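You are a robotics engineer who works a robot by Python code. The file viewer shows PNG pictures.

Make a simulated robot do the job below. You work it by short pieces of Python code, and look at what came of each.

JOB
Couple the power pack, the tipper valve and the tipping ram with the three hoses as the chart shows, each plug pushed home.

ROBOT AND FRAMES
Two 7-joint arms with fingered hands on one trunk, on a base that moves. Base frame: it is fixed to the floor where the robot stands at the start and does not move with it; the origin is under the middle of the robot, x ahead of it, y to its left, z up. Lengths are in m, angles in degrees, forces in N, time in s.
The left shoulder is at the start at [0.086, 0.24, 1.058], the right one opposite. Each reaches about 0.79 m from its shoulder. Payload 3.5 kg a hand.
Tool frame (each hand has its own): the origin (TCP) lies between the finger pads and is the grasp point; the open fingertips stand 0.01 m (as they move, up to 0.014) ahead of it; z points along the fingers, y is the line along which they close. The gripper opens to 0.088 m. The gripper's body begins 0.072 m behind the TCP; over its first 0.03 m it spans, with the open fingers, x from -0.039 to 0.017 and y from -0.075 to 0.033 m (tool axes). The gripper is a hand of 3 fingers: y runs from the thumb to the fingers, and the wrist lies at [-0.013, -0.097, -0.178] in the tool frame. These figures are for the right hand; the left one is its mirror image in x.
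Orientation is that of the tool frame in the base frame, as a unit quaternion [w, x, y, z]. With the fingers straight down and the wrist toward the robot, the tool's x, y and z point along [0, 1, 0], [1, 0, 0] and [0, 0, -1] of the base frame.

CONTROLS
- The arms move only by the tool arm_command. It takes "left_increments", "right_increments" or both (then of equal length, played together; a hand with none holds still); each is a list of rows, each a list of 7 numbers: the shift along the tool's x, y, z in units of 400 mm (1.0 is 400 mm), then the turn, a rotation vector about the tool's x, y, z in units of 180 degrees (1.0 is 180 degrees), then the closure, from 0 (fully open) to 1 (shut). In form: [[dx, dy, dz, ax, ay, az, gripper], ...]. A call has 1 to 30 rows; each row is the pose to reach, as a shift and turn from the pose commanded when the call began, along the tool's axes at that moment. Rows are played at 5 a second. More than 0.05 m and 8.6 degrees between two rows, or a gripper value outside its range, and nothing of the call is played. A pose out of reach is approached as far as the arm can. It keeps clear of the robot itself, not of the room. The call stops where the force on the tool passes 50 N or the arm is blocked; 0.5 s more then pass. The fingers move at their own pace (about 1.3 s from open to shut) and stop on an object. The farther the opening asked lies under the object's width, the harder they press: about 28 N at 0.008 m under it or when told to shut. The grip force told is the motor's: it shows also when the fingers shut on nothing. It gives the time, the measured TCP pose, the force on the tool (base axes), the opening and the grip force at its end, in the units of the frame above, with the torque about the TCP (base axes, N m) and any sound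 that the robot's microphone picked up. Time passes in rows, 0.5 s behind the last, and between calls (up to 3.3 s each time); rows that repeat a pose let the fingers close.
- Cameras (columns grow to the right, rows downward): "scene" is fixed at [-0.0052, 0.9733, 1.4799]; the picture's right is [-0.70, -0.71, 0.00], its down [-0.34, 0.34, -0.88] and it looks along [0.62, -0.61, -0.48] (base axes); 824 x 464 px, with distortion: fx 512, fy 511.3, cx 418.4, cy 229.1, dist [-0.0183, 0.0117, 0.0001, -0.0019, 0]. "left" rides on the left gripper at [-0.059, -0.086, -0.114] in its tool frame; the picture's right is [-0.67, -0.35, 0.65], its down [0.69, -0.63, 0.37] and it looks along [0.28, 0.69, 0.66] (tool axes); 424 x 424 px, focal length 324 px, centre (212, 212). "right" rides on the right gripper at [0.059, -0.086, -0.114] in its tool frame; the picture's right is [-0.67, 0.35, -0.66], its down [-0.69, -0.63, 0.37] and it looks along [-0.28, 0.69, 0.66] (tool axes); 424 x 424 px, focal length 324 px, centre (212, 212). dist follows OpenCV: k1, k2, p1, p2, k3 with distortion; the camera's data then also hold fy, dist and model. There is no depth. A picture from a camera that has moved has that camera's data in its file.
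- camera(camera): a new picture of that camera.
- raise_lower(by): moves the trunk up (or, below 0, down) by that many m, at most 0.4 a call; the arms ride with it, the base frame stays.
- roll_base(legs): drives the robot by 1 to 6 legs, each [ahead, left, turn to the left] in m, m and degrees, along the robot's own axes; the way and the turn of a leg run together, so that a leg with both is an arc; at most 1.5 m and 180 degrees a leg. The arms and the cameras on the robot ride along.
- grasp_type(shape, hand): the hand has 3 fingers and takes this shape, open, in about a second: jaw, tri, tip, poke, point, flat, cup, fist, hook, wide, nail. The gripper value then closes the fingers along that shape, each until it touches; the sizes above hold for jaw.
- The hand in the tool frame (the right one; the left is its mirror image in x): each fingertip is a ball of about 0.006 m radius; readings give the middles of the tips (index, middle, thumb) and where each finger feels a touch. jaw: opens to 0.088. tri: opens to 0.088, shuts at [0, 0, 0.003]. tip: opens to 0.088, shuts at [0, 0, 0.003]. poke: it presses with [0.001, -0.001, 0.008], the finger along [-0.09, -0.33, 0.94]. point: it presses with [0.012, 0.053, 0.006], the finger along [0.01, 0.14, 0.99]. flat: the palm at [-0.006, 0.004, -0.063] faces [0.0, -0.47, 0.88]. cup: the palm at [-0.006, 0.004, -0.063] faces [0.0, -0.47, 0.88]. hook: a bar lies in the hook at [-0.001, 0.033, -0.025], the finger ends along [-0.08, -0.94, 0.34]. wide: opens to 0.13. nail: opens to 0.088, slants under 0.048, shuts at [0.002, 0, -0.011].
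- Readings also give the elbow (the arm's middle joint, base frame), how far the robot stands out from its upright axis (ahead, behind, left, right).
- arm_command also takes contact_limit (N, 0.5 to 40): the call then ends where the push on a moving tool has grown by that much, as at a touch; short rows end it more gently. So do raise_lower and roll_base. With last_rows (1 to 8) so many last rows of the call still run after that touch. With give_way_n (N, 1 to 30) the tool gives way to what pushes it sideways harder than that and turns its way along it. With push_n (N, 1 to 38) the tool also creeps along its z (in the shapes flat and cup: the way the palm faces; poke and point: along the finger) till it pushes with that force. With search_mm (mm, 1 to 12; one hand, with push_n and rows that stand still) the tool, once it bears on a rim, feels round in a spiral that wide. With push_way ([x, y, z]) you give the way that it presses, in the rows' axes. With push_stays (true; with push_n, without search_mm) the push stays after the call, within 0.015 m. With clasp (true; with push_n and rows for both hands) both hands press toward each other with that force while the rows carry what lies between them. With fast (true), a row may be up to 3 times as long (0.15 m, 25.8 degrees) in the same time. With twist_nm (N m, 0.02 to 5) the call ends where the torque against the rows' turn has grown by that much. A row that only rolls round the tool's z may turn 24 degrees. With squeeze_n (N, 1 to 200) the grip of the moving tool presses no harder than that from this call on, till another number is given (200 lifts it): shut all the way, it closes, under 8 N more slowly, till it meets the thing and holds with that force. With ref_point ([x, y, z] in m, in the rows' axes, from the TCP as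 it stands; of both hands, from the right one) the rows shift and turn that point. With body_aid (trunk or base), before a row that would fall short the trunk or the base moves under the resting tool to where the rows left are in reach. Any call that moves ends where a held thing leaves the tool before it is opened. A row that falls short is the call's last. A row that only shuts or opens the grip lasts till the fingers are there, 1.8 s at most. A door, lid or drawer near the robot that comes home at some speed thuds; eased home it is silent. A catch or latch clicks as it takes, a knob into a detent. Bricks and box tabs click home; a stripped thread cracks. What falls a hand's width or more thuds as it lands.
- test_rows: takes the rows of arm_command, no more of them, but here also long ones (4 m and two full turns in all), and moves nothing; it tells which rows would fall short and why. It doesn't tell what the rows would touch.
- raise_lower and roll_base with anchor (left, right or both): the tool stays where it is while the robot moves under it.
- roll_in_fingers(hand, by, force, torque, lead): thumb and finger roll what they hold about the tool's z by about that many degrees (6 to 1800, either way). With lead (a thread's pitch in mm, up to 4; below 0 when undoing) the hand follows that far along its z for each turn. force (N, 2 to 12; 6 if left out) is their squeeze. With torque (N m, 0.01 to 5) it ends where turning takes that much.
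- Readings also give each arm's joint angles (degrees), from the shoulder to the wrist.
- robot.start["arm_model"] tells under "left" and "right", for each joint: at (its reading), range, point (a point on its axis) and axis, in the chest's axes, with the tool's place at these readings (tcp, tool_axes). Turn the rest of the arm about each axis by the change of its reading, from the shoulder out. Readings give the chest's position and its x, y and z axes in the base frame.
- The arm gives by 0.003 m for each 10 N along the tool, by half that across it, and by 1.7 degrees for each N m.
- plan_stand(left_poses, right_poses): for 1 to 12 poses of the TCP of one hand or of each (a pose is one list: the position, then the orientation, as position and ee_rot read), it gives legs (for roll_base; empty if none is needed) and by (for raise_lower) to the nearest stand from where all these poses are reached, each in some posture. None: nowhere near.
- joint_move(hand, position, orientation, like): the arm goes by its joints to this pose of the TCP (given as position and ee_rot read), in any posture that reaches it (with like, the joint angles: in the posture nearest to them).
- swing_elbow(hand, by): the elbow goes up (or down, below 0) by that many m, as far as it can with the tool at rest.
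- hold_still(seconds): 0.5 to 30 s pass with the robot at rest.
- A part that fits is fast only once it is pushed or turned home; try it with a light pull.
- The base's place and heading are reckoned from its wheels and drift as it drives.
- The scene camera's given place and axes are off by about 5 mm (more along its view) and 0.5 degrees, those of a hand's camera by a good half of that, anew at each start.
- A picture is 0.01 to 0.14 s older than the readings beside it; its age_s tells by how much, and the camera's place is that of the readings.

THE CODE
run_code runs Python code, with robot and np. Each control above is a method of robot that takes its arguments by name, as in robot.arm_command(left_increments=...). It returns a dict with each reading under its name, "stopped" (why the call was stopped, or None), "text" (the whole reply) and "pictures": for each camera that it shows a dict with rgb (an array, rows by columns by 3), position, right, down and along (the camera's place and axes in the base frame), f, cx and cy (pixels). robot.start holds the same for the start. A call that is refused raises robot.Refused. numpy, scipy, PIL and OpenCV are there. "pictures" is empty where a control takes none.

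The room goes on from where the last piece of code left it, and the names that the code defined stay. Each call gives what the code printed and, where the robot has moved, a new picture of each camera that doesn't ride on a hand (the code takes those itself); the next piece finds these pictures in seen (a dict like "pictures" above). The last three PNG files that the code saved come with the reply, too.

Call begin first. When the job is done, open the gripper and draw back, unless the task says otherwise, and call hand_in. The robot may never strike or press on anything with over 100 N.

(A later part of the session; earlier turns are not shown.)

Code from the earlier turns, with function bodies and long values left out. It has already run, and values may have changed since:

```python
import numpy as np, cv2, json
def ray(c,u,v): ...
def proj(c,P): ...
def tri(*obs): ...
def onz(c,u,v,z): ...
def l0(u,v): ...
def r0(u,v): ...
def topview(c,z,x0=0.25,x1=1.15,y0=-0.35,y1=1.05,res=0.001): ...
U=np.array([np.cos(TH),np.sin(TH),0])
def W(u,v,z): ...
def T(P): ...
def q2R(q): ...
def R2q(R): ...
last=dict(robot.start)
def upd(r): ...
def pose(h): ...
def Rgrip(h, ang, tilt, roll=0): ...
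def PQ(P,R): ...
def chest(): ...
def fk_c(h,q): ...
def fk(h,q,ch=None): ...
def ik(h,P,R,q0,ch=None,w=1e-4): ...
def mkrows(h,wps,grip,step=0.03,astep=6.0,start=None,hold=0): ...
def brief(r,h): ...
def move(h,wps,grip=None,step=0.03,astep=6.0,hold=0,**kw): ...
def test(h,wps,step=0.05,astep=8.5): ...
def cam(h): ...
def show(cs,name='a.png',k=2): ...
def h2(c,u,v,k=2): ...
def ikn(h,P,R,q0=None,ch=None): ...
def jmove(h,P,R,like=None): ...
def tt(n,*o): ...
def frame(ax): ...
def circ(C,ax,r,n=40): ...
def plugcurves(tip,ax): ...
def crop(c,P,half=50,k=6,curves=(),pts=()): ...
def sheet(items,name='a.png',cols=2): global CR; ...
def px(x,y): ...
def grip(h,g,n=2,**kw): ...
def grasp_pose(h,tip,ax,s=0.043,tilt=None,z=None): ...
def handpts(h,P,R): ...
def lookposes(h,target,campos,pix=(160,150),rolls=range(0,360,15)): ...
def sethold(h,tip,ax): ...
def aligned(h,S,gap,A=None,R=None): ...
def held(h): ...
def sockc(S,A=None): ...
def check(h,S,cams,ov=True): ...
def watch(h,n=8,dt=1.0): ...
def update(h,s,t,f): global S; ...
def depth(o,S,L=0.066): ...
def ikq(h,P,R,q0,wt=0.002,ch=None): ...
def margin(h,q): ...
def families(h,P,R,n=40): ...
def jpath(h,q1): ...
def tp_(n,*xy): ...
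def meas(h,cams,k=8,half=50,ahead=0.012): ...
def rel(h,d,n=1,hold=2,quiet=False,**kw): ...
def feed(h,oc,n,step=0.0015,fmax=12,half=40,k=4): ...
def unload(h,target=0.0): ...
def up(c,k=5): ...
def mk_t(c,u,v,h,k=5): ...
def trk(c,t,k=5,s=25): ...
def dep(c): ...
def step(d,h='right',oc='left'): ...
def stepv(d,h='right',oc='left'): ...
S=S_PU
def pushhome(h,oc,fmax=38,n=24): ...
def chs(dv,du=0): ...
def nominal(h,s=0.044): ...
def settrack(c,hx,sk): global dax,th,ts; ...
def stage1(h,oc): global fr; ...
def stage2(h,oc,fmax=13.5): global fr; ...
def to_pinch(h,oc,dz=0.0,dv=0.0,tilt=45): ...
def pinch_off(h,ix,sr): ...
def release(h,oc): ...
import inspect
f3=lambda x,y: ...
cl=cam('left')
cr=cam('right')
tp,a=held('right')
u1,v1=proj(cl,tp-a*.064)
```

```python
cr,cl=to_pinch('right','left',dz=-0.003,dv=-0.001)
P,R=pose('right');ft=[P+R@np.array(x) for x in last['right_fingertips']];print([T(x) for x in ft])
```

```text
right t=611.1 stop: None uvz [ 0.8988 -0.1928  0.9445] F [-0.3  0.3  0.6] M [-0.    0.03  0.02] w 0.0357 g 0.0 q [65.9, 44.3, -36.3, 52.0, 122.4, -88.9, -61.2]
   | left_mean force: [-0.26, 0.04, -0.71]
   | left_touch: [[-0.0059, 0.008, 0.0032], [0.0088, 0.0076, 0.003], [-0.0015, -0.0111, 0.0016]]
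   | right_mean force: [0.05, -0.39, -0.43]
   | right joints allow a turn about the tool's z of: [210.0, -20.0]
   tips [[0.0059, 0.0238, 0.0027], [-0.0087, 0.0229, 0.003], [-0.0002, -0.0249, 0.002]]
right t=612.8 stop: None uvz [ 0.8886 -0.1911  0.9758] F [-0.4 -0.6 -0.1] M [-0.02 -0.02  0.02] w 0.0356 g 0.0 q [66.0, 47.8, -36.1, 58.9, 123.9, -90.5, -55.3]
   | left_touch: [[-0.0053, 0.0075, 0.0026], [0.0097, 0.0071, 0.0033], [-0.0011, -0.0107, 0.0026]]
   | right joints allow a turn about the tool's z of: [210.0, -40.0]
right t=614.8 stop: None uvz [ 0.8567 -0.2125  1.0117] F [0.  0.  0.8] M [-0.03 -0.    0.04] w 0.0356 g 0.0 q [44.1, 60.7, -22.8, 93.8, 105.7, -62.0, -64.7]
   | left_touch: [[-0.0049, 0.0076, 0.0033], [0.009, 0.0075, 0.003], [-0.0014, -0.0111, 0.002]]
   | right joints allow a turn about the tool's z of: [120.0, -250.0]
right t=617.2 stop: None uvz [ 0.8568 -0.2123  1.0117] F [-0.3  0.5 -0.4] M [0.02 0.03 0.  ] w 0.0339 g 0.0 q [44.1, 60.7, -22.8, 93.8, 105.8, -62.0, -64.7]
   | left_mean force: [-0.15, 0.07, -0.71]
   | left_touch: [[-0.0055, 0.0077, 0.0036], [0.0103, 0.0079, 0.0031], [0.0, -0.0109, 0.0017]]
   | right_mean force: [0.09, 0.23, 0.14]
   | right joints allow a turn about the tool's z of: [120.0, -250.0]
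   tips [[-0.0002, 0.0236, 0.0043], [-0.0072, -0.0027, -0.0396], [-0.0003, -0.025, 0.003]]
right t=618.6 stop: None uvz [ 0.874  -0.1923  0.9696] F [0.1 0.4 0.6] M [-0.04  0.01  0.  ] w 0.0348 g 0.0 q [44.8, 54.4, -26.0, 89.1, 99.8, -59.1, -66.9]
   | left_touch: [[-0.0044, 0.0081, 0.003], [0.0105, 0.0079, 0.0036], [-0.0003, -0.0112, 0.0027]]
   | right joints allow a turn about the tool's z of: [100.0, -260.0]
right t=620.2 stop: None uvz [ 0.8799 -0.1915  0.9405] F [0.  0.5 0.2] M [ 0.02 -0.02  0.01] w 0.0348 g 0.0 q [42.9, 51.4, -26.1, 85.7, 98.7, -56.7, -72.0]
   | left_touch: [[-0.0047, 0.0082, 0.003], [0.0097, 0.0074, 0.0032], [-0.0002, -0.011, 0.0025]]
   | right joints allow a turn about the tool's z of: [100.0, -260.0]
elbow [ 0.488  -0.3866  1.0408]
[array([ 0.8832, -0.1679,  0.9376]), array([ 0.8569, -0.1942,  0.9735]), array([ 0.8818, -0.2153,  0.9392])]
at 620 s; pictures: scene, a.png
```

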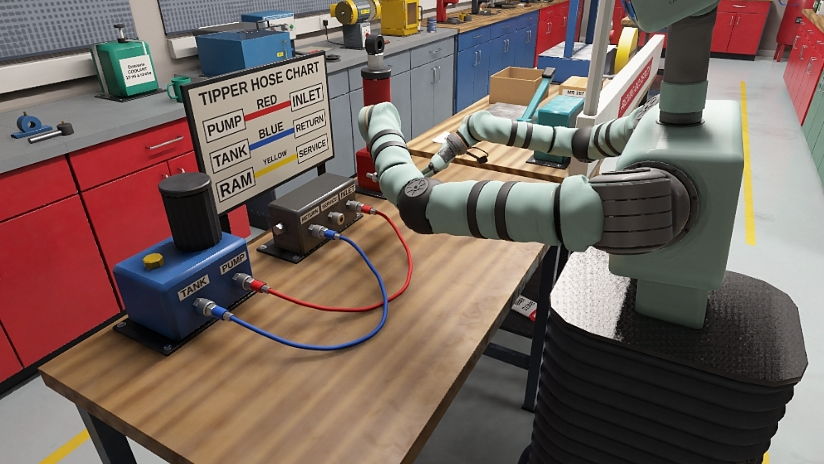

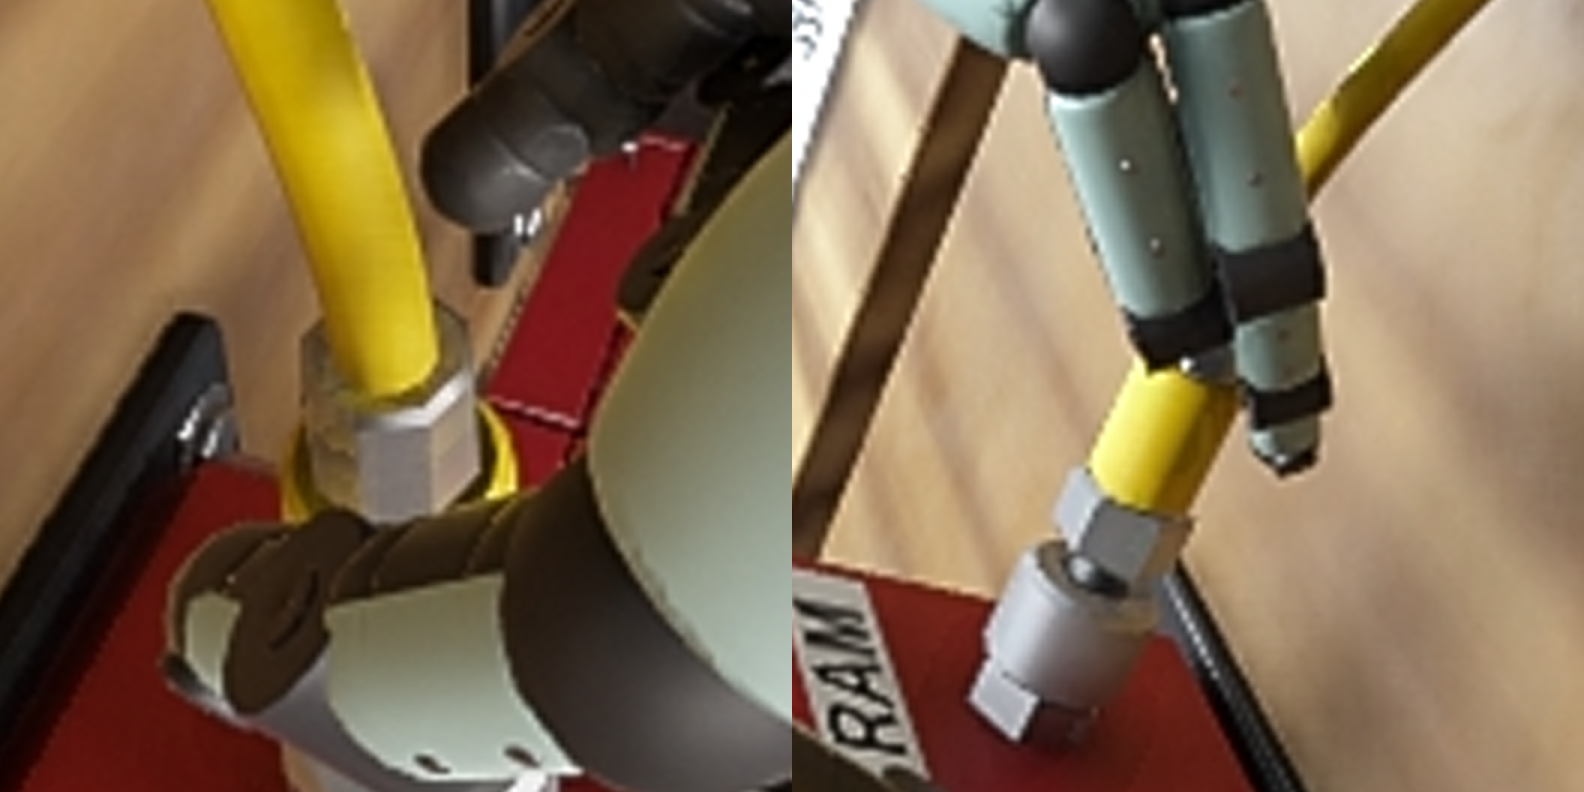

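```python
d=pinch_off('right',[(472,182),(1284,440)],[(399,468),(1191,371)])
```

```text
index [ 0.8849 -0.1644  0.9374] [1.4 1.4]
sleeve rear [ 0.8897 -0.1918  0.9414] [1.4 1.4]
off [-0.0032 -0.0039  0.0039]
at 620 s; pictures: none, as the robot has not moved
```

```python
r=rel('right',W(-.002,-.003,.0026),2,hold=2)
cl=cam('left');cr=cam('right');P,R=pose('right');sheet([crop(cr,P,66,6),crop(cl,P+U*.015,66,6)])
```

```text
right t=621.3 stop: None uvz [ 0.877  -0.1946  0.9433] F [-0.3 -0.6  0.5] M [0.02 0.   0.01] w 0.0348 g 0.1 q [42.7, 52.0, -25.7, 86.1, 99.9, -57.2, -72.5]
   | left_mean force: [-0.27, 0.06, -0.77]
   | left_touch: [[-0.0046, 0.0078, 0.0034], [0.0095, 0.008, 0.0024], [-0.0002, -0.0116, 0.0016]]
   | right_mean force: [-0.23, 0.01, -0.03]
   | right joints allow a turn about the tool's z of: [100.0, -260.0]
at 621 s; pictures: scene, a.png
```

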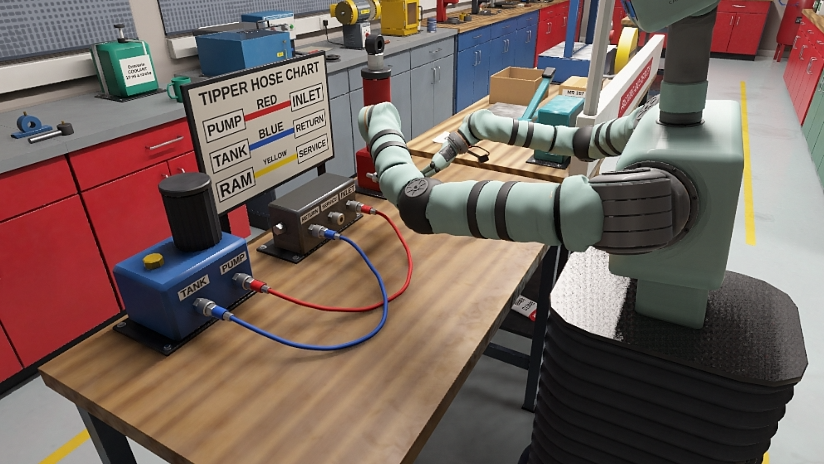

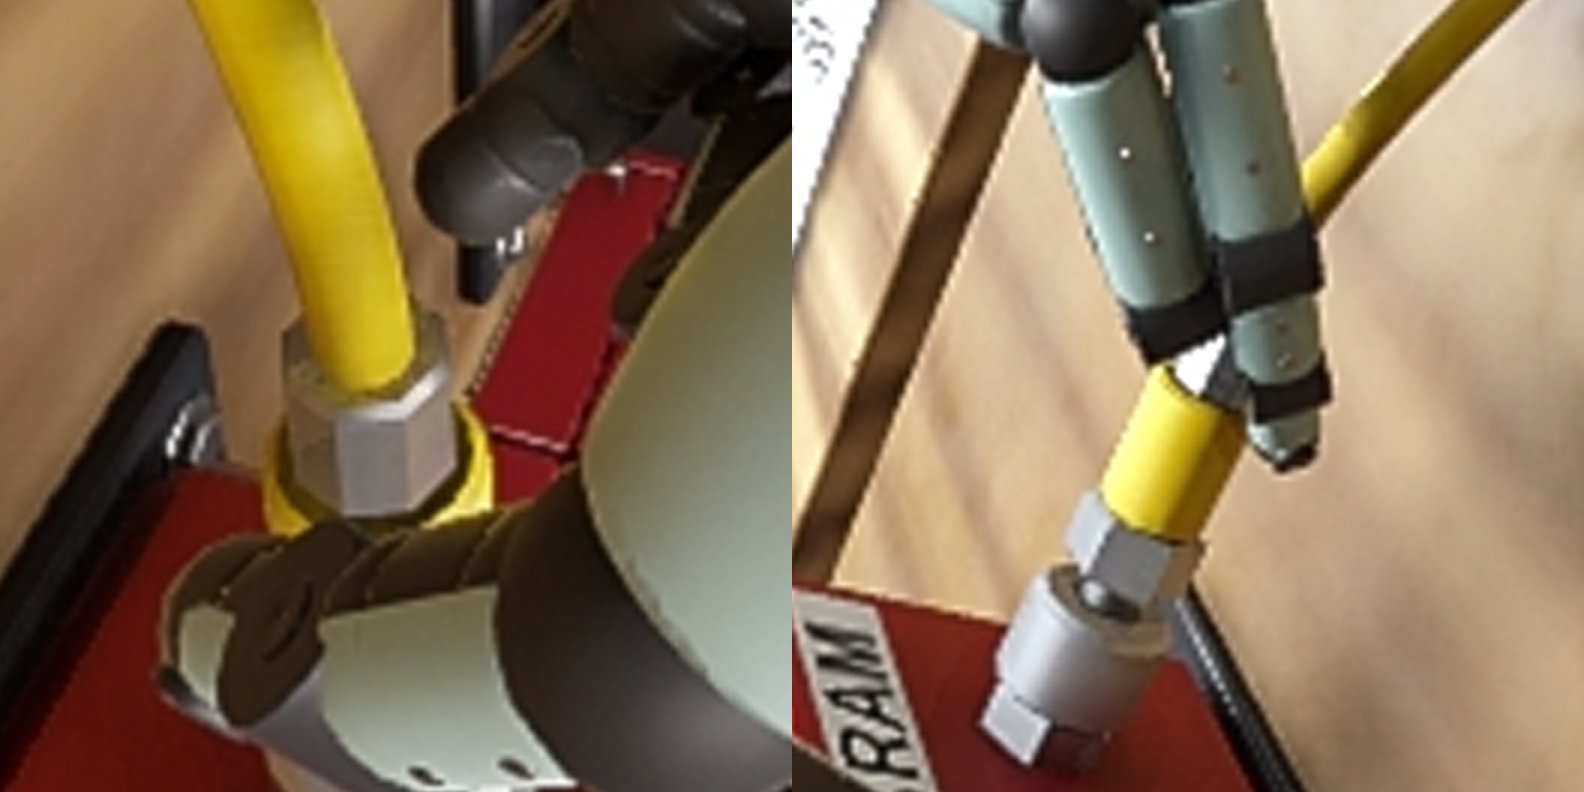

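```python
d=pinch_off('right',[(466,190),(1284,436)],[(377,466),(1202,394)])
settrack(cl,(1135,550),(1065,665))
if np.abs(T(d)).max()<0.003:
    r=grip('right',1.0,3,squeeze_n=12)
    cr=cam('right');cl=cam('left');print(dep(cl));sheet([crop(cr,P,66,6),crop(cl,P+U*.015,66,6)])
```

```text
index [ 0.8826 -0.1676  0.9397] [1.2 1.2]
sleeve rear [ 0.8901 -0.193   0.9412] [1.2 1.2]
off [-0.0005 -0.0018  0.0015]
right t=623.9 stop: None uvz [ 0.878  -0.1945  0.942 ] F [-1.7  2.1 -0.3] M [0.04 0.03 0.02] w 0.0089 g 8.0 q [42.9, 51.9, -25.7, 85.6, 100.1, -57.4, -72.8]
   | left_mean force: [-0.02, 0.18, -0.77]
   | left_touch: [[-0.0046, 0.0075, 0.0027], [0.0099, 0.0074, 0.0034], [-0.0007, -0.0121, 0.0019]]
   | right_mean force: [-0.56, 0.09, -0.06]
   | right_touch: [[0.0013, 0.0054, 0.0046], -, [0.0011, -0.0087, 0.003]]
   | right joints allow a turn about the tool's z of: [100.0, -260.0]
   tips [[0.0012, 0.0085, 0.003], [-0.0067, -0.0026, -0.0489], [0.0005, -0.0122, 0.0014]]
(-0.1, 0.94, 1.0)
at 624 s; pictures: scene, a.png
```

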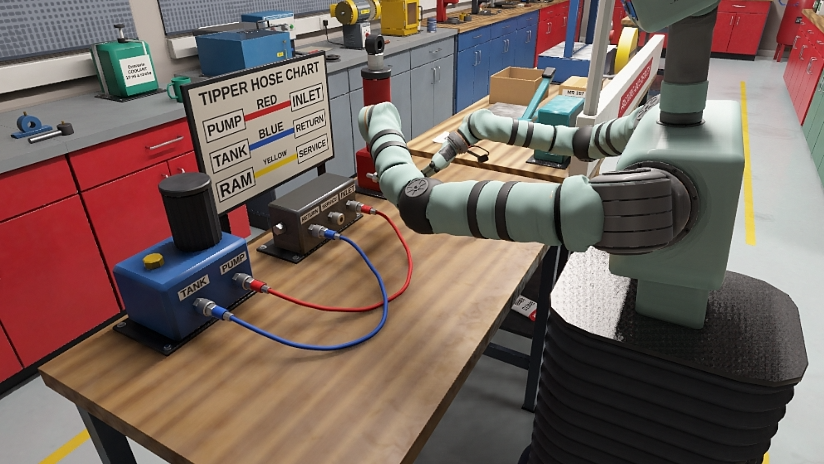

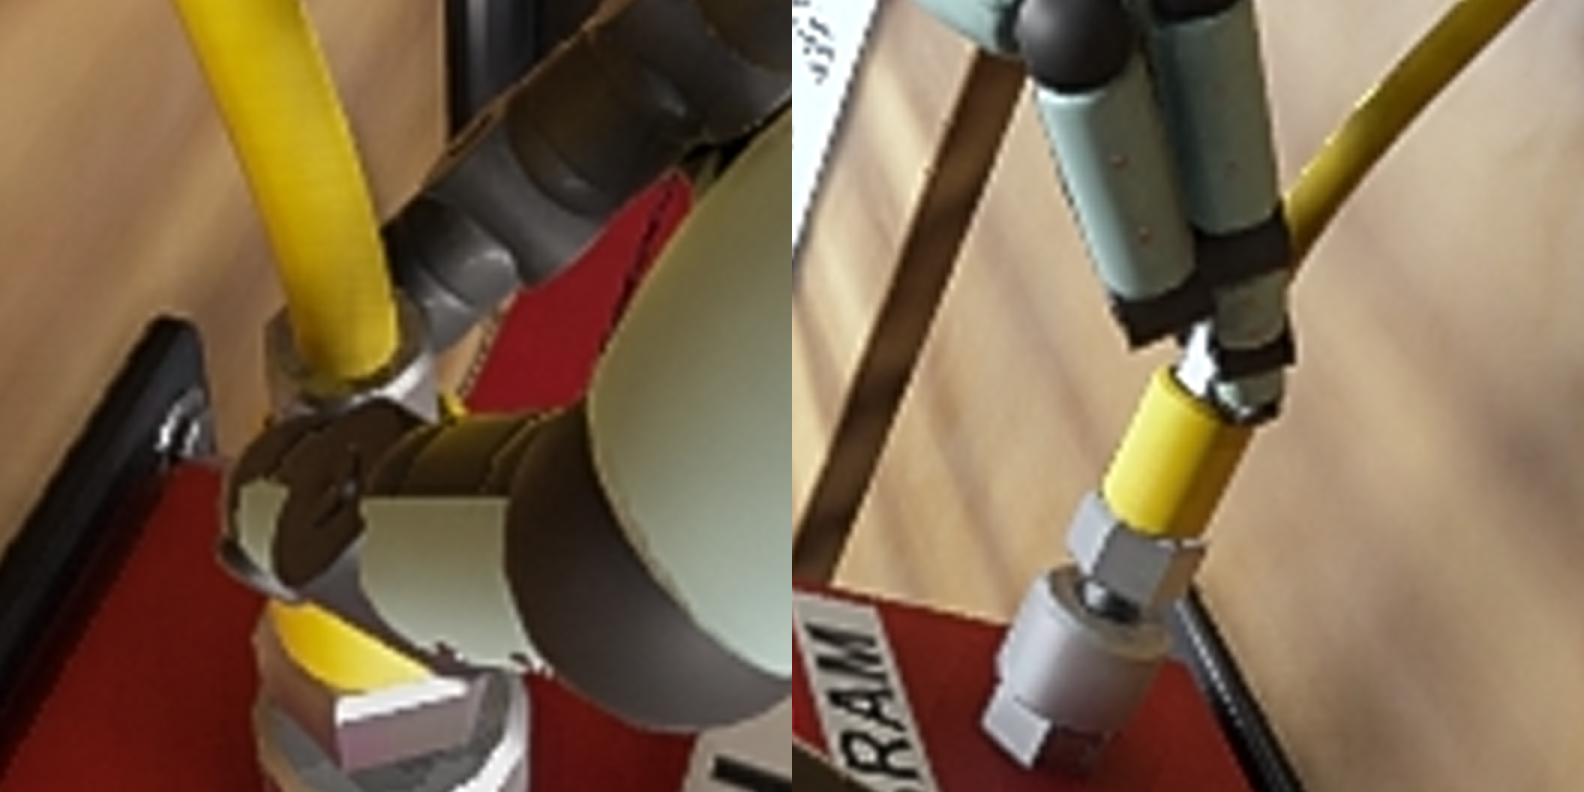

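```python
r=grip('right',1.0,3)
fr=[];pushhome('right','left')
sheet([crop(c,S-U*.025,40,4) for c in fr[-10:]],cols=5)
```

```text
right t=625.0 stop: None uvz [ 0.8772 -0.1944  0.9423] F [-3.4  0.2 -0.7] M [ 0.    0.   -0.01] w 0.0071 g 11.8 q [42.8, 51.9, -25.8, 85.8, 99.9, -57.4, -72.6]
   | left_mean force: [0.01, 0.11, -0.66]
   | left_touch: [[-0.0049, 0.008, 0.0028], [0.0095, 0.007, 0.003], [-0.0008, -0.0111, 0.002]]
   | right_mean force: [-2.37, -0.38, 0.21]
   | right_touch: [[0.0005, 0.0046, 0.0024], -, [-0.0009, -0.0093, 0.0037]]
   | right joints allow a turn about the tool's z of: [100.0, -260.0]
   tips [[0.0005, 0.0075, 0.0038], [-0.0068, -0.0013, -0.0489], [-0.002, -0.0117, 0.0022]]
(-0.6, 0.97, 1.0) [-2.2 -0.3  0.4] [ 0.04 -0.03 -0.06] [0.0081, 0.0065, 0.0042] [0.0016, -0.0109, 0.0016] None
(-0.4, 0.97, 1.0) [-4.3  1.   0.1] [ 0.04  0.01 -0.11] [0.0081, 0.0065, 0.0042] [0.0016, -0.0109, 0.0016] None
(-0.2, 0.97, 1.0) [-7.   0.1  0.4] [ 0.04  0.03 -0.06] [0.0081, 0.0065, 0.0042] [0.0016, -0.0109, 0.0016] None
(-0.4, 0.95, 1.0) [-9.6  0.1 -0.4] [-0.01  0.03 -0.07] [0.0101, 0.007, 0.0042] [0.0016, -0.0109, 0.0016] None
(-0.5, 0.97, 1.0) [-11.8  -1.3  -0.2] [ 0.02  0.04 -0.07] [0.0101, 0.007, 0.0042] [0.0017, -0.0109, 0.0022] None
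(-0.1, 0.95, 1.0) [-14.   -1.3   0.6] [-0.03  0.04 -0.05] [0.0097, 0.0076, 0.0042] [0.0017, -0.0109, 0.0022] None
(0.2, 0.96, 1.0) [-17.3  -1.9   0.5] [-0.05  0.01 -0.12] [0.0097, 0.0076, 0.0042] [0.0037, -0.01, 0.0024] None
(0.5, 0.97, 1.0) [-19.5  -2.    1.1] [-0.01  0.11 -0.15] [0.0097, 0.0076, 0.0042] [0.0045, -0.0103, 0.0024] None
(0.5, 0.93, 1.0) [-21.3  -2.4   0.7] [ 0.01  0.09 -0.14] [0.0106, 0.0088, 0.0046] [0.0044, -0.0089, 0.0017] None
(0.9, 0.95, 1.0) [-23.6  -2.4   0.8] [-0.03  0.15 -0.12] [0.0106, 0.0088, 0.0046] [0.0069, -0.0104, 0.0019] None
(1.2, 0.93, 1.0) [-26.3  -2.    1.5] [-0.06  0.16 -0.09] [0.0099, 0.0089, 0.0052] [0.006, -0.0097, 0.0008] None
(1.6, 0.95, 1.0) [-27.7  -2.3   1.6] [-0.03  0.21 -0.14] [0.0099, 0.0089, 0.0052] [0.0068, -0.0094, 0.001] None
(1.8, 0.89, 0.99) [-29.4  -2.    0.2] [-0.06  0.27 -0.09] [0.0106, 0.0098, 0.0051] [0.0073, -0.01, 0.001] None
(5.7, 0.91, 0.97) [-26.6  -0.4   1.4] [ 0.01  0.22 -0.05] [0.0106, 0.0098, 0.0051] [0.0073, -0.01, 0.001] None
(5.4, 0.88, 0.98) [-27.8  -0.3   1. ] [-0.01  0.2  -0.11] [0.0106, 0.0098, 0.0051] [0.0073, -0.01, 0.001] None
(5.7, 0.86, 0.97) [-31.3  -0.4   1.2] [-0.01  0.27  0.01] [0.0106, 0.0109, 0.0053] [0.0073, -0.01, 0.001] None
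(6.2, 0.9, 0.97) [-35.4   0.3   1.4] [0.02 0.3  0.  ] [0.0106, 0.0109, 0.0053] [0.0084, -0.008, 0.0012] None
(6.5, 0.88, 0.97) [-36.9  -0.6   1.6] [-0.03  0.29  0.  ] [0.0127, 0.0117, 0.0051] [0.0084, -0.008, 0.0012] None
(6.7, 0.9, 0.97) [-39.7  -0.4   1.1] [0.01 0.36 0.06] [0.012, 0.0123, 0.0047] [0.0101, -0.0074, 0.001] None
at 642 s; pictures: scene, a.png
```

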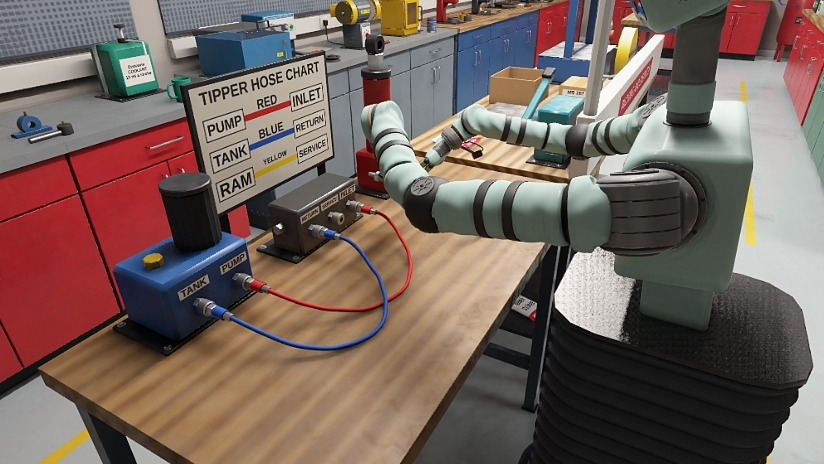

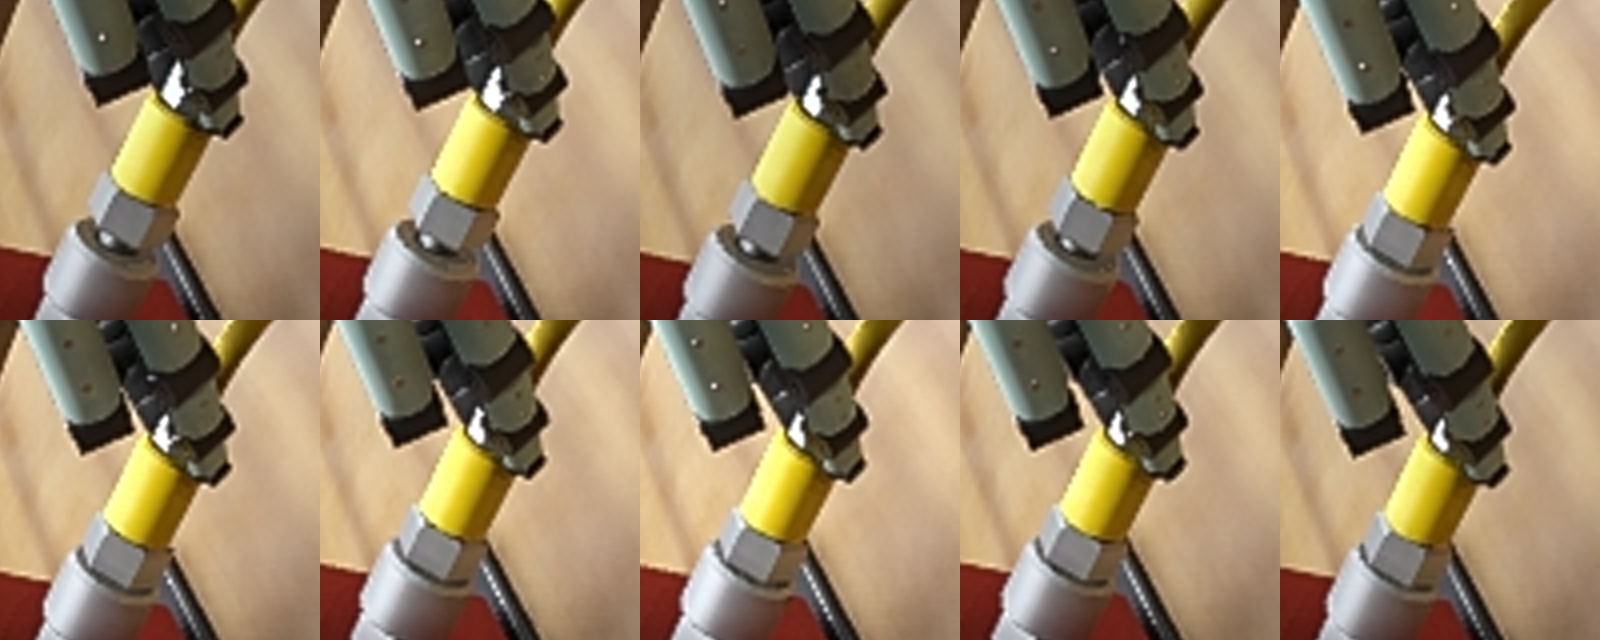

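```python
release('right','left')
```

```text
[-8.9  1.6  0.2]
right t=648.8 stop: None uvz [ 0.8919 -0.197   0.947 ] F [0.1 0.4 0.4] M [-0.01  0.    0.  ] w 0.0361 g 0.0 q [45.3, 50.7, -25.8, 81.8, 101.6, -58.8, -74.3]
   | left_mean force: [-0.04, -0.09, -0.66]
   | left_touch: [[-0.0049, 0.008, 0.0035], [0.0094, 0.0076, 0.004], [0.0, -0.0102, 0.0016]]
   | right_mean force: [-0.88, 0.31, -0.25]
   | right joints allow a turn about the tool's z of: [100.0, -260.0]
   tips [[0.0004, 0.0237, 0.003], [-0.0073, -0.0025, -0.0397], [0.0, -0.0246, 0.0018]]
right t=651.5 stop: None uvz [ 0.8774 -0.1976  0.9962] F [ 0.1 -1.1 -0.6] M [-0.01 -0.07  0.  ] w 0.0358 g 0.1 q [47.0, 56.1, -25.1, 88.6, 103.5, -61.9, -66.2]
   | left_mean force: [0.11, 0.06, -0.78]
   | left_touch: [[-0.0057, 0.0079, 0.0034], [0.0096, 0.0072, 0.0033], [-0.001, -0.0103, 0.0021]]
   | right_mean force: [-0.13, 0.58, 0.25]
   | right joints allow a turn about the tool's z of: [110.0, -250.0]
(6.0, 0.89, 0.98)
at 652 s; pictures: scene, a.png
```

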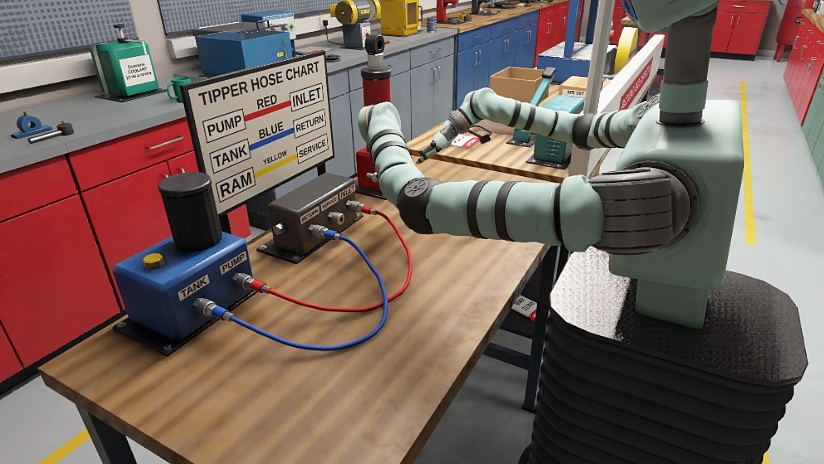

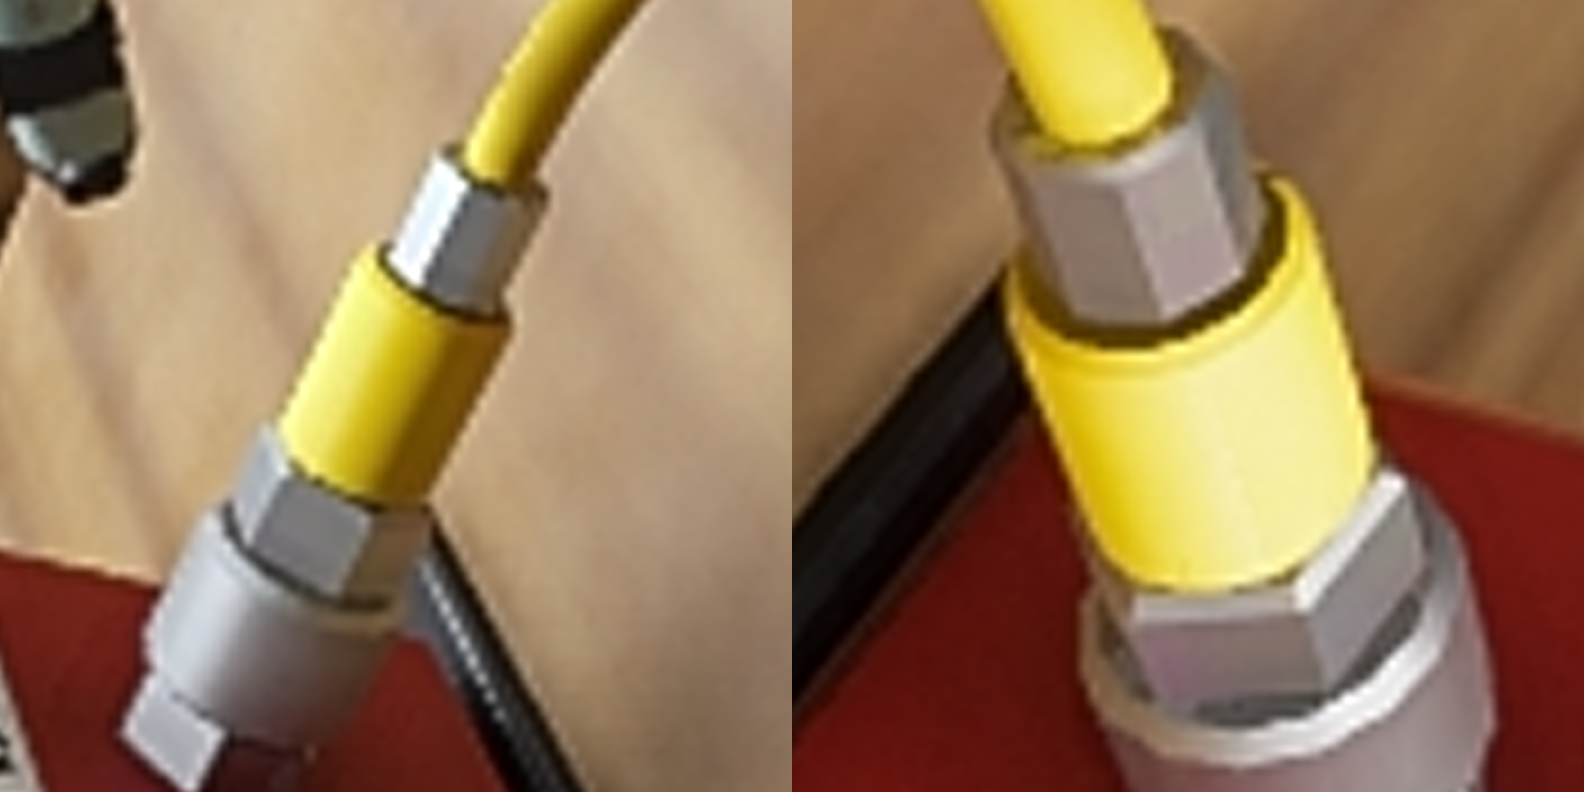

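```python
r=move('left',[(W(.85,.05,1.01),Rgrip('left',0,20)),(W(.85,.11,1.0),Rgrip('left',0,20)),(W(.855,.11,.946),Rgrip('left',0,20))],step=.01,astep=3,hold=1,contact_limit=5)
r=grip('left',1.0,2,squeeze_n=12)
P,R=pose('right');r=move('right',[(P+W(-.04,0,.05),R)],step=.012,hold=0)
o=lookposes('right',W(.90,.11,.94),W(.83,-.165,1.08))
```

```text
left t=659.3 stop: None uvz [0.8545 0.1081 0.9465] F [ 0.7 -0.2 -0.1] M [0. 0. 0.] w 0.0139 g 13.9 q [65.6, 33.4, -43.0, 75.7, 99.0, -74.7, -34.5]
   | left_touch: [[-0.0051, 0.0088, 0.0033], [0.0105, 0.0077, 0.0033], [-0.0002, -0.0115, 0.0017]]
   | left joints allow a turn about the tool's z of: [70.0, -150.0]
left t=660.2 stop: None uvz [0.8545 0.1083 0.9466] F [ 0.4  0.5 -0.1] M [ 0.04 -0.01  0.  ] w 0.0153 g 12.1 q [65.6, 33.4, -43.0, 75.8, 99.0, -74.7, -34.5]
   | left_mean force: [0.1, 0.03, -0.55]
   | left_touch: [[-0.0054, 0.0088, 0.0031], [0.0094, 0.0084, 0.0035], [-0.0003, -0.0103, 0.002]]
   | right_mean force: [0.18, -0.04, -0.12]
   | left joints allow a turn about the tool's z of: [70.0, -150.0]
   tips [[-0.0053, 0.0108, 0.0024], [0.0088, 0.0116, 0.0027], [-0.0007, -0.0153, 0.0021]]
right t=661.8 stop: None uvz [ 0.8367 -0.1967  1.0446] F [-0.  -0.1  0.8] M [ 0.    0.   -0.03] w 0.0358 g 0.1 q [45.8, 64.4, -22.8, 100.7, 105.2, -63.3, -55.9]
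   | left_touch: [[-0.0059, 0.0079, 0.0029], [0.0099, 0.0077, 0.0029], [-0.0017, -0.0111, 0.0021]]
   | right joints allow a turn about the tool's z of: [140.0, -210.0]
0 q [  94.   63. -104.   98.   32.   22. -107.] tcp [ 0.8335 -0.0119  1.0593] zmin 0.983 umax 0.849 v -0.210..0.022 elb [ 0.56 -0.37  1.23]
1 q [  54.   48.  -37.   97.  109.  -46. -160.] tcp [ 0.8474 -0.0121  1.0659] zmin 0.997 umax 0.872 v -0.205..0.026 elb [ 0.53 -0.36  1.06]
2 q [  57.   48.  -39.   94.  107.  -48. -141.] tcp [ 0.8622 -0.0143  1.069 ] zmin 1.011 umax 0.893 v -0.199..0.028 elb [ 0.54 -0.36  1.07]
3 q [  61.   47.  -39.   91.  107.  -52. -124.] tcp [ 0.877  -0.0182  1.0686] zmin 1.025 umax 0.912 v -0.194..0.028 elb [ 0.55 -0.35  1.09]
4 q [  64.   45.  -39.   85.  109.  -57. -110.] tcp [ 0.8907 -0.0237  1.0647] zmin 1.039 umax 0.927 v -0.190..0.027 elb [ 0.57 -0.33  1.09]
5 q [ 67.  43. -39.  79. 112. -62. -97.] tcp [ 0.9024 -0.0304  1.0575] zmin 1.040 umax 0.937 v -0.188..0.024 elb [ 0.58 -0.32  1.1 ]
6 q [ 69.  40. -38.  71. 115. -68. -85.] tcp [ 0.9114 -0.0378  1.0475] zmin 1.038 umax 0.941 v -0.187..0.020 elb [ 0.58 -0.31  1.11]
7 q [ 72.  38. -37.  62. 119. -74. -74.] tcp [ 0.917  -0.0453  1.0355] zmin 1.025 umax 0.939 v -0.188..0.014 elb [ 0.59 -0.29  1.11]
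8 q [ 73.  35. -35.  53. 122. -80. -64.] tcp [ 0.9188 -0.0526  1.0221] zmin 1.005 umax 0.931 v -0.189..0.008 elb [ 0.6  -0.27  1.12]
9 q [ 75.  32. -33.  44. 124. -86. -54.] tcp [ 0.9167 -0.059   1.0084] zmin 0.986 umax 0.934 v -0.199..0.001 elb [ 0.6  -0.26  1.12]
10 q [ 77.  29. -30.  33. 126. -91. -45.] tcp [ 0.9108 -0.0642  0.9953] zmin 0.971 umax 0.950 v -0.215..-0.005 elb [ 0.61 -0.24  1.12]
11 q [ 79.  26. -26.  23. 127. -96. -35.] tcp [ 0.9016 -0.0678  0.9836] zmin 0.960 umax 0.959 v -0.231..-0.011 elb [ 0.61 -0.22  1.13]
12 q [  80.   24.  -23.   15.  127. -100.  -26.] tcp [ 0.8897 -0.0696  0.9741] zmin 0.954 umax 0.961 v -0.245..-0.016 elb [ 0.61 -0.21  1.14]
13 q [  77.   24.  -22.   17.  130. -102.  -11.] tcp [ 0.8759 -0.0694  0.9676] zmin 0.953 umax 0.955 v -0.256..-0.020 elb [ 0.61 -0.22  1.12]
14 q [  71.   27.  -24.   28.  135. -101.    6.] tcp [ 0.8611 -0.0672  0.9645] zmin 0.958 umax 0.943 v -0.264..-0.022 elb [ 0.6  -0.24  1.09]
15 q [ 65.  30. -26.  38. 138. -97.  22.] tcp [ 0.8463 -0.0633  0.9649] zmin 0.954 umax 0.929 v -0.268..-0.022 elb [ 0.58 -0.27  1.07]
16 q [ 59.  33. -28.  48. 141. -92.  37.] tcp [ 0.8326 -0.0578  0.9688] zmin 0.945 umax 0.913 v -0.267..-0.021 elb [ 0.57 -0.29  1.05]
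17 q [ 55.  36. -29.  57. 142. -86.  52.] tcp [ 0.8208 -0.0511  0.976 ] zmin 0.934 umax 0.902 v -0.262..-0.018 elb [ 0.55 -0.31  1.03]
18 q [ 51.  38. -30.  66. 141. -78.  66.] tcp [ 0.8118 -0.0438  0.986 ] zmin 0.929 umax 0.889 v -0.254..-0.014 elb [ 0.54 -0.32  1.02]
19 q [ 48.  41. -31.  74. 140. -70.  81.] tcp [ 0.8063 -0.0362  0.998 ] zmin 0.929 umax 0.874 v -0.241..-0.008 elb [ 0.52 -0.34  1.02]
20 q [ 46.  43. -32.  81. 137. -63.  97.] tcp [ 0.8045 -0.0289  1.0114] zmin 0.935 umax 0.858 v -0.229..-0.002 elb [ 0.51 -0.35  1.02]
at 662 s; pictures: scene
```

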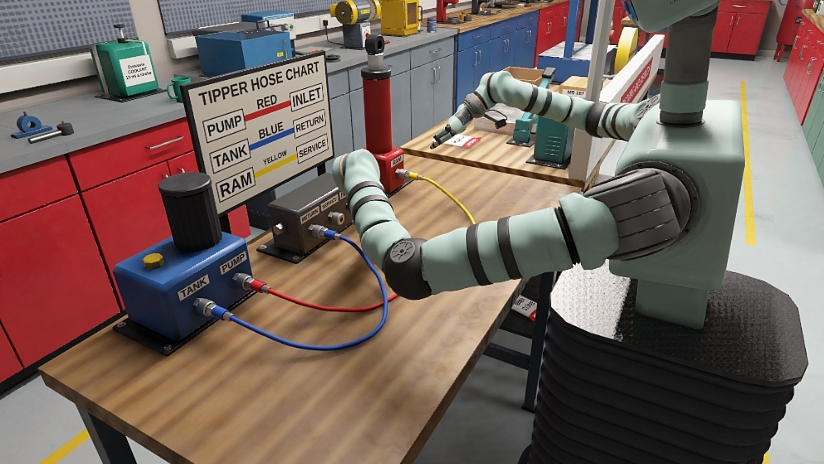

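```python
k=o[6]
r=move('right',[(k['P'],k['R'])],grip=0.9,step=.012,astep=4,hold=2,contact_limit=5)
nominal('left');cl=cam('left');cr=cam('right');show([cl,cr],'b.png');meas('left',[cl,cr],ahead=.016)
```

```text
right t=670.2 stop: None uvz [ 0.9116 -0.0389  1.0497] F [0.6 0.7 0.3] M [0.01 0.04 0.  ] w 0.0095 g 0.0 q [66.5, 38.3, -31.2, 72.8, 111.1, -73.1, -82.3]
   | left_mean force: [-0.11, -0.05, -0.62]
   | left_touch: [[-0.0049, 0.0078, 0.003], [0.0094, 0.0071, 0.0028], [-0.0003, -0.0114, 0.0016]]
   | right_mean force: [0.01, -0.1, 0.19]
   | right joints allow a turn about the tool's z of: [110.0, -260.0]
at 670 s; pictures: scene, b.png, a.png
```

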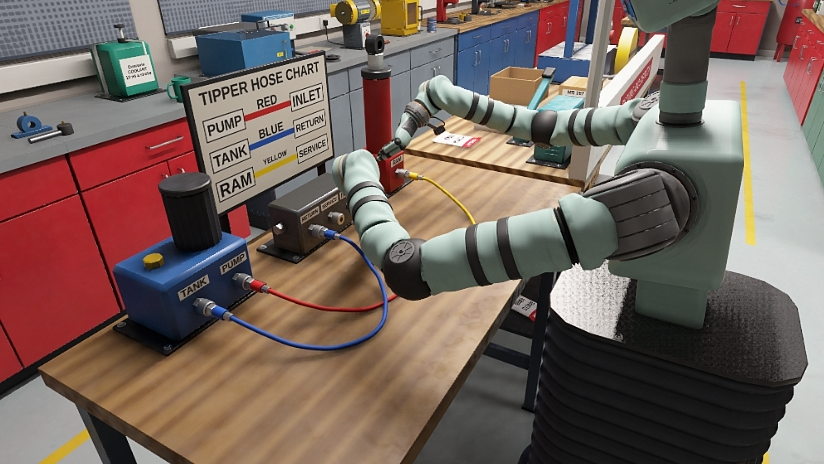

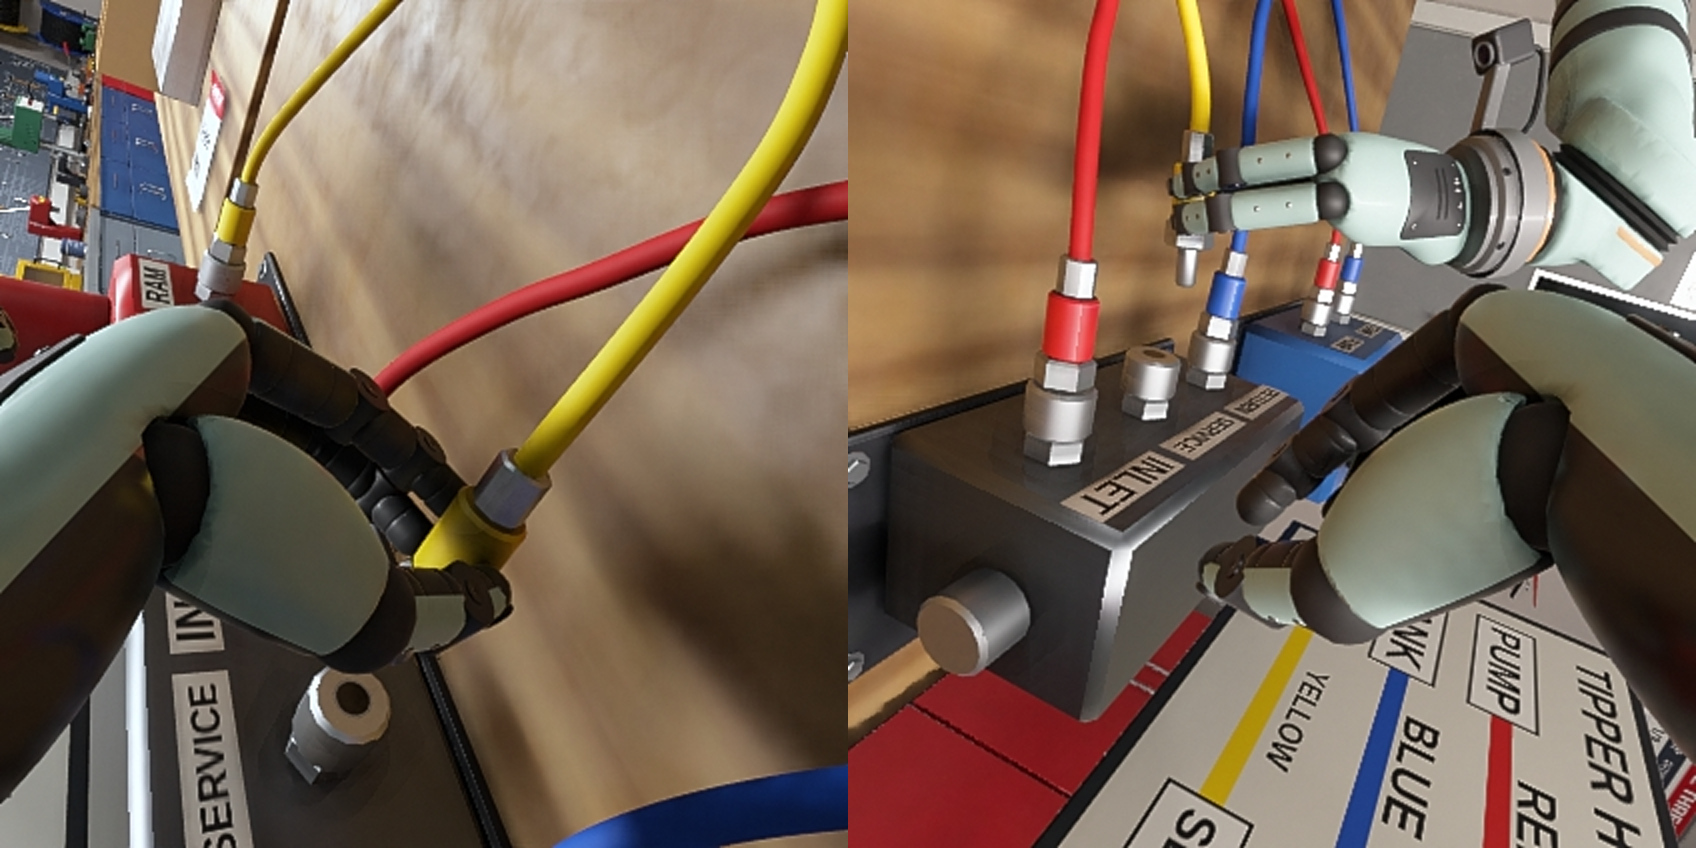

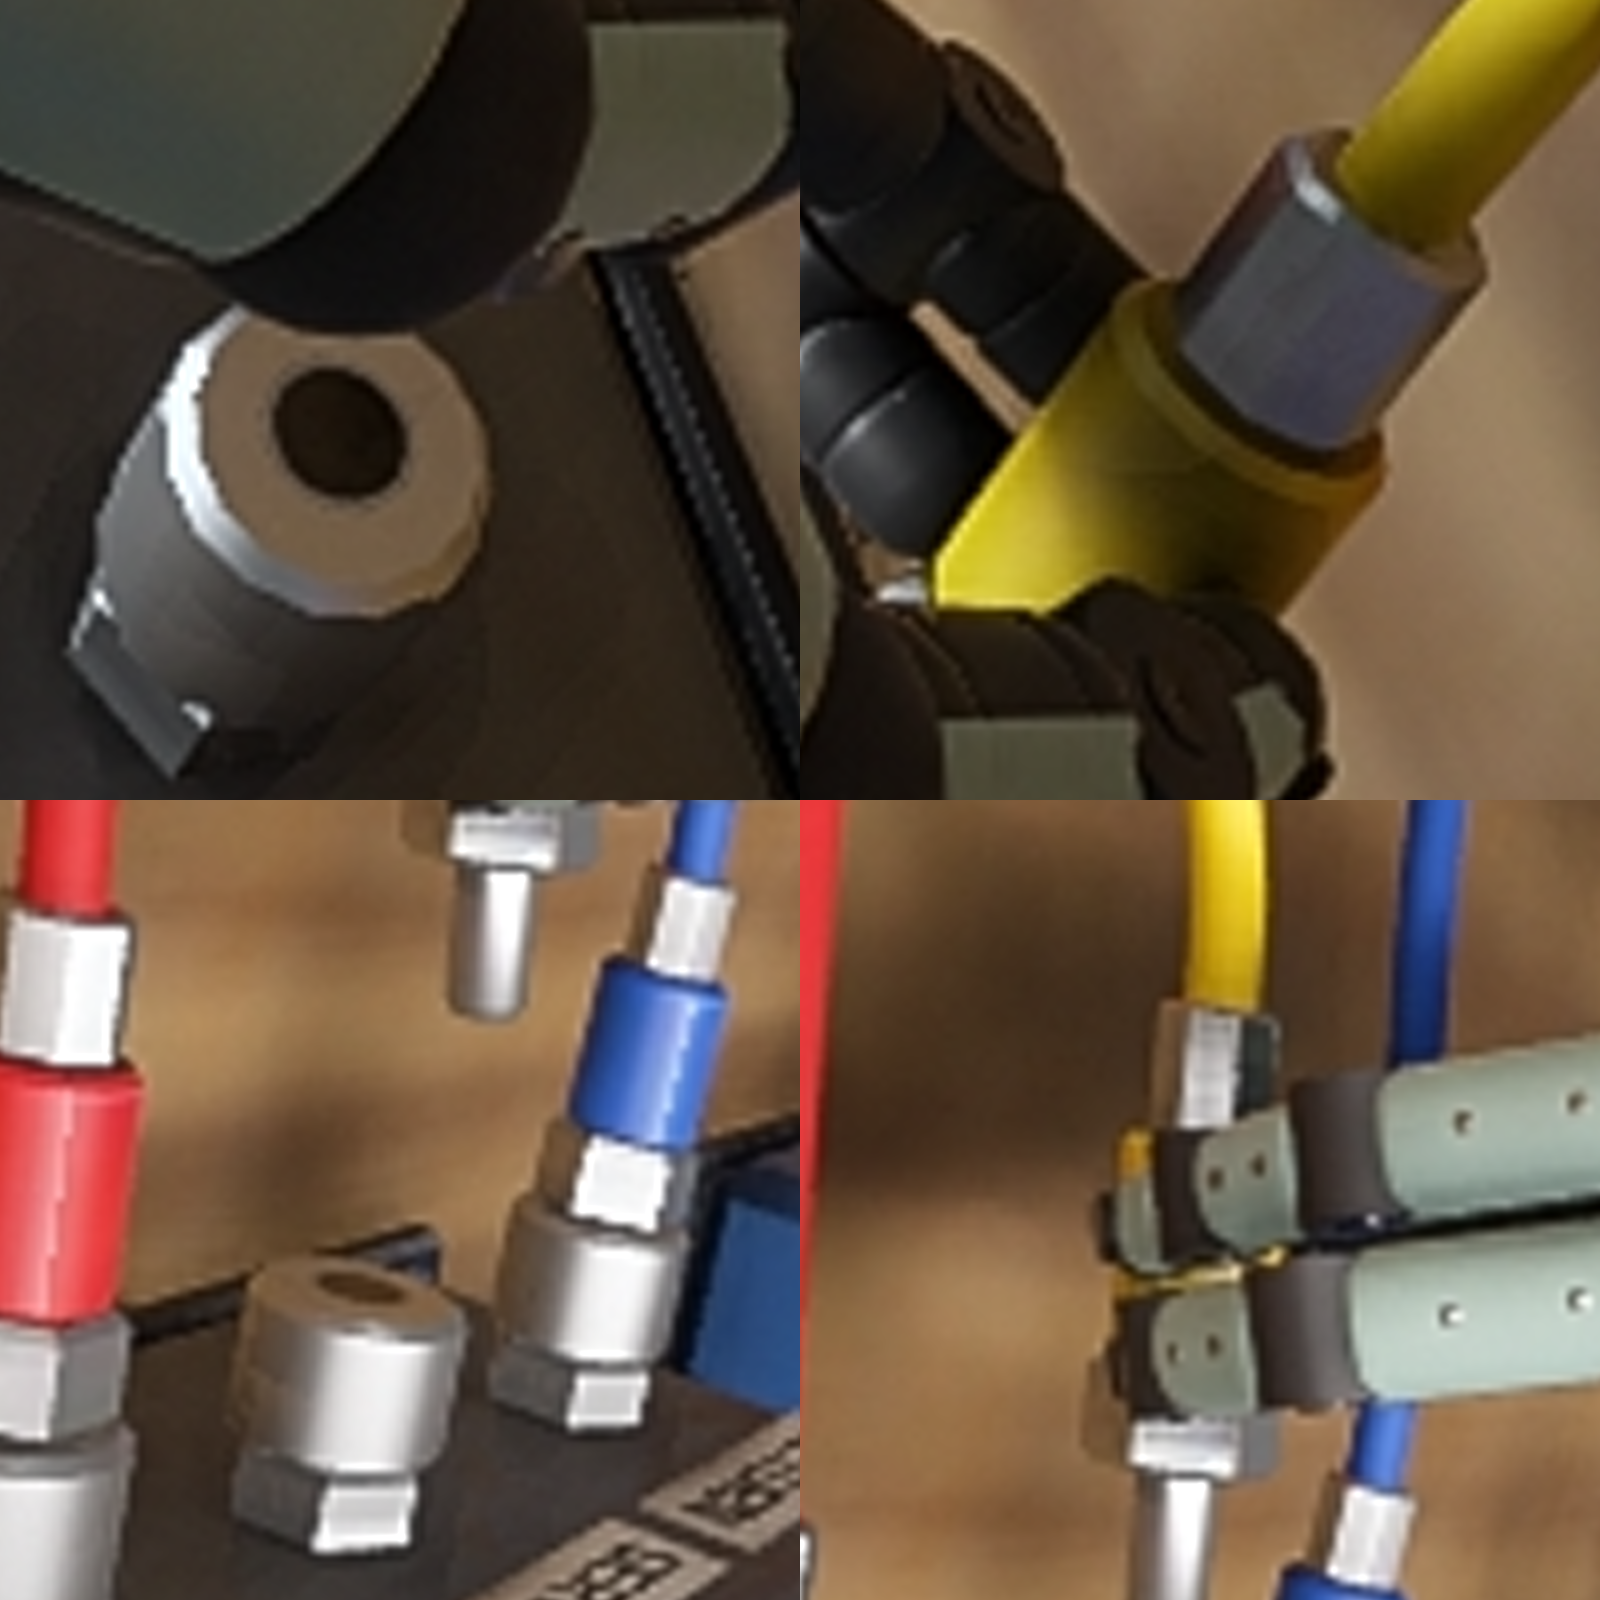

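```python
update('left',[(339,433),(361,1287)],[(515,250),(484,1014)],[(1388,208),(1222,1010)])
sr_=tp_('sleeve rear',(1256,378),(1210,1143))
tp,a=held('left');print(T((sr_-(tp-a*.0665))/np.linalg.norm(sr_-(tp-a*.0665))))
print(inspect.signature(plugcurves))
cu=plugcurves(tp,a)
sheet([crop(cl,tp-a*.03,80,5,curves=cu),crop(cr,tp-a*.03,50,8,curves=cu)])
```

```text
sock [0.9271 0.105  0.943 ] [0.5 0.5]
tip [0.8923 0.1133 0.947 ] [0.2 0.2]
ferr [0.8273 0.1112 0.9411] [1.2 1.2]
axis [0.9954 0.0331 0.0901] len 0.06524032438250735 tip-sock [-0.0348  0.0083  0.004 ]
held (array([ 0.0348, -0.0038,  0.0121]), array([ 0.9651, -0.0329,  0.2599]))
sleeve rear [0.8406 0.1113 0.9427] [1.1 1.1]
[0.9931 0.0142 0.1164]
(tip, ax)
at 670 s; pictures: a.png
```

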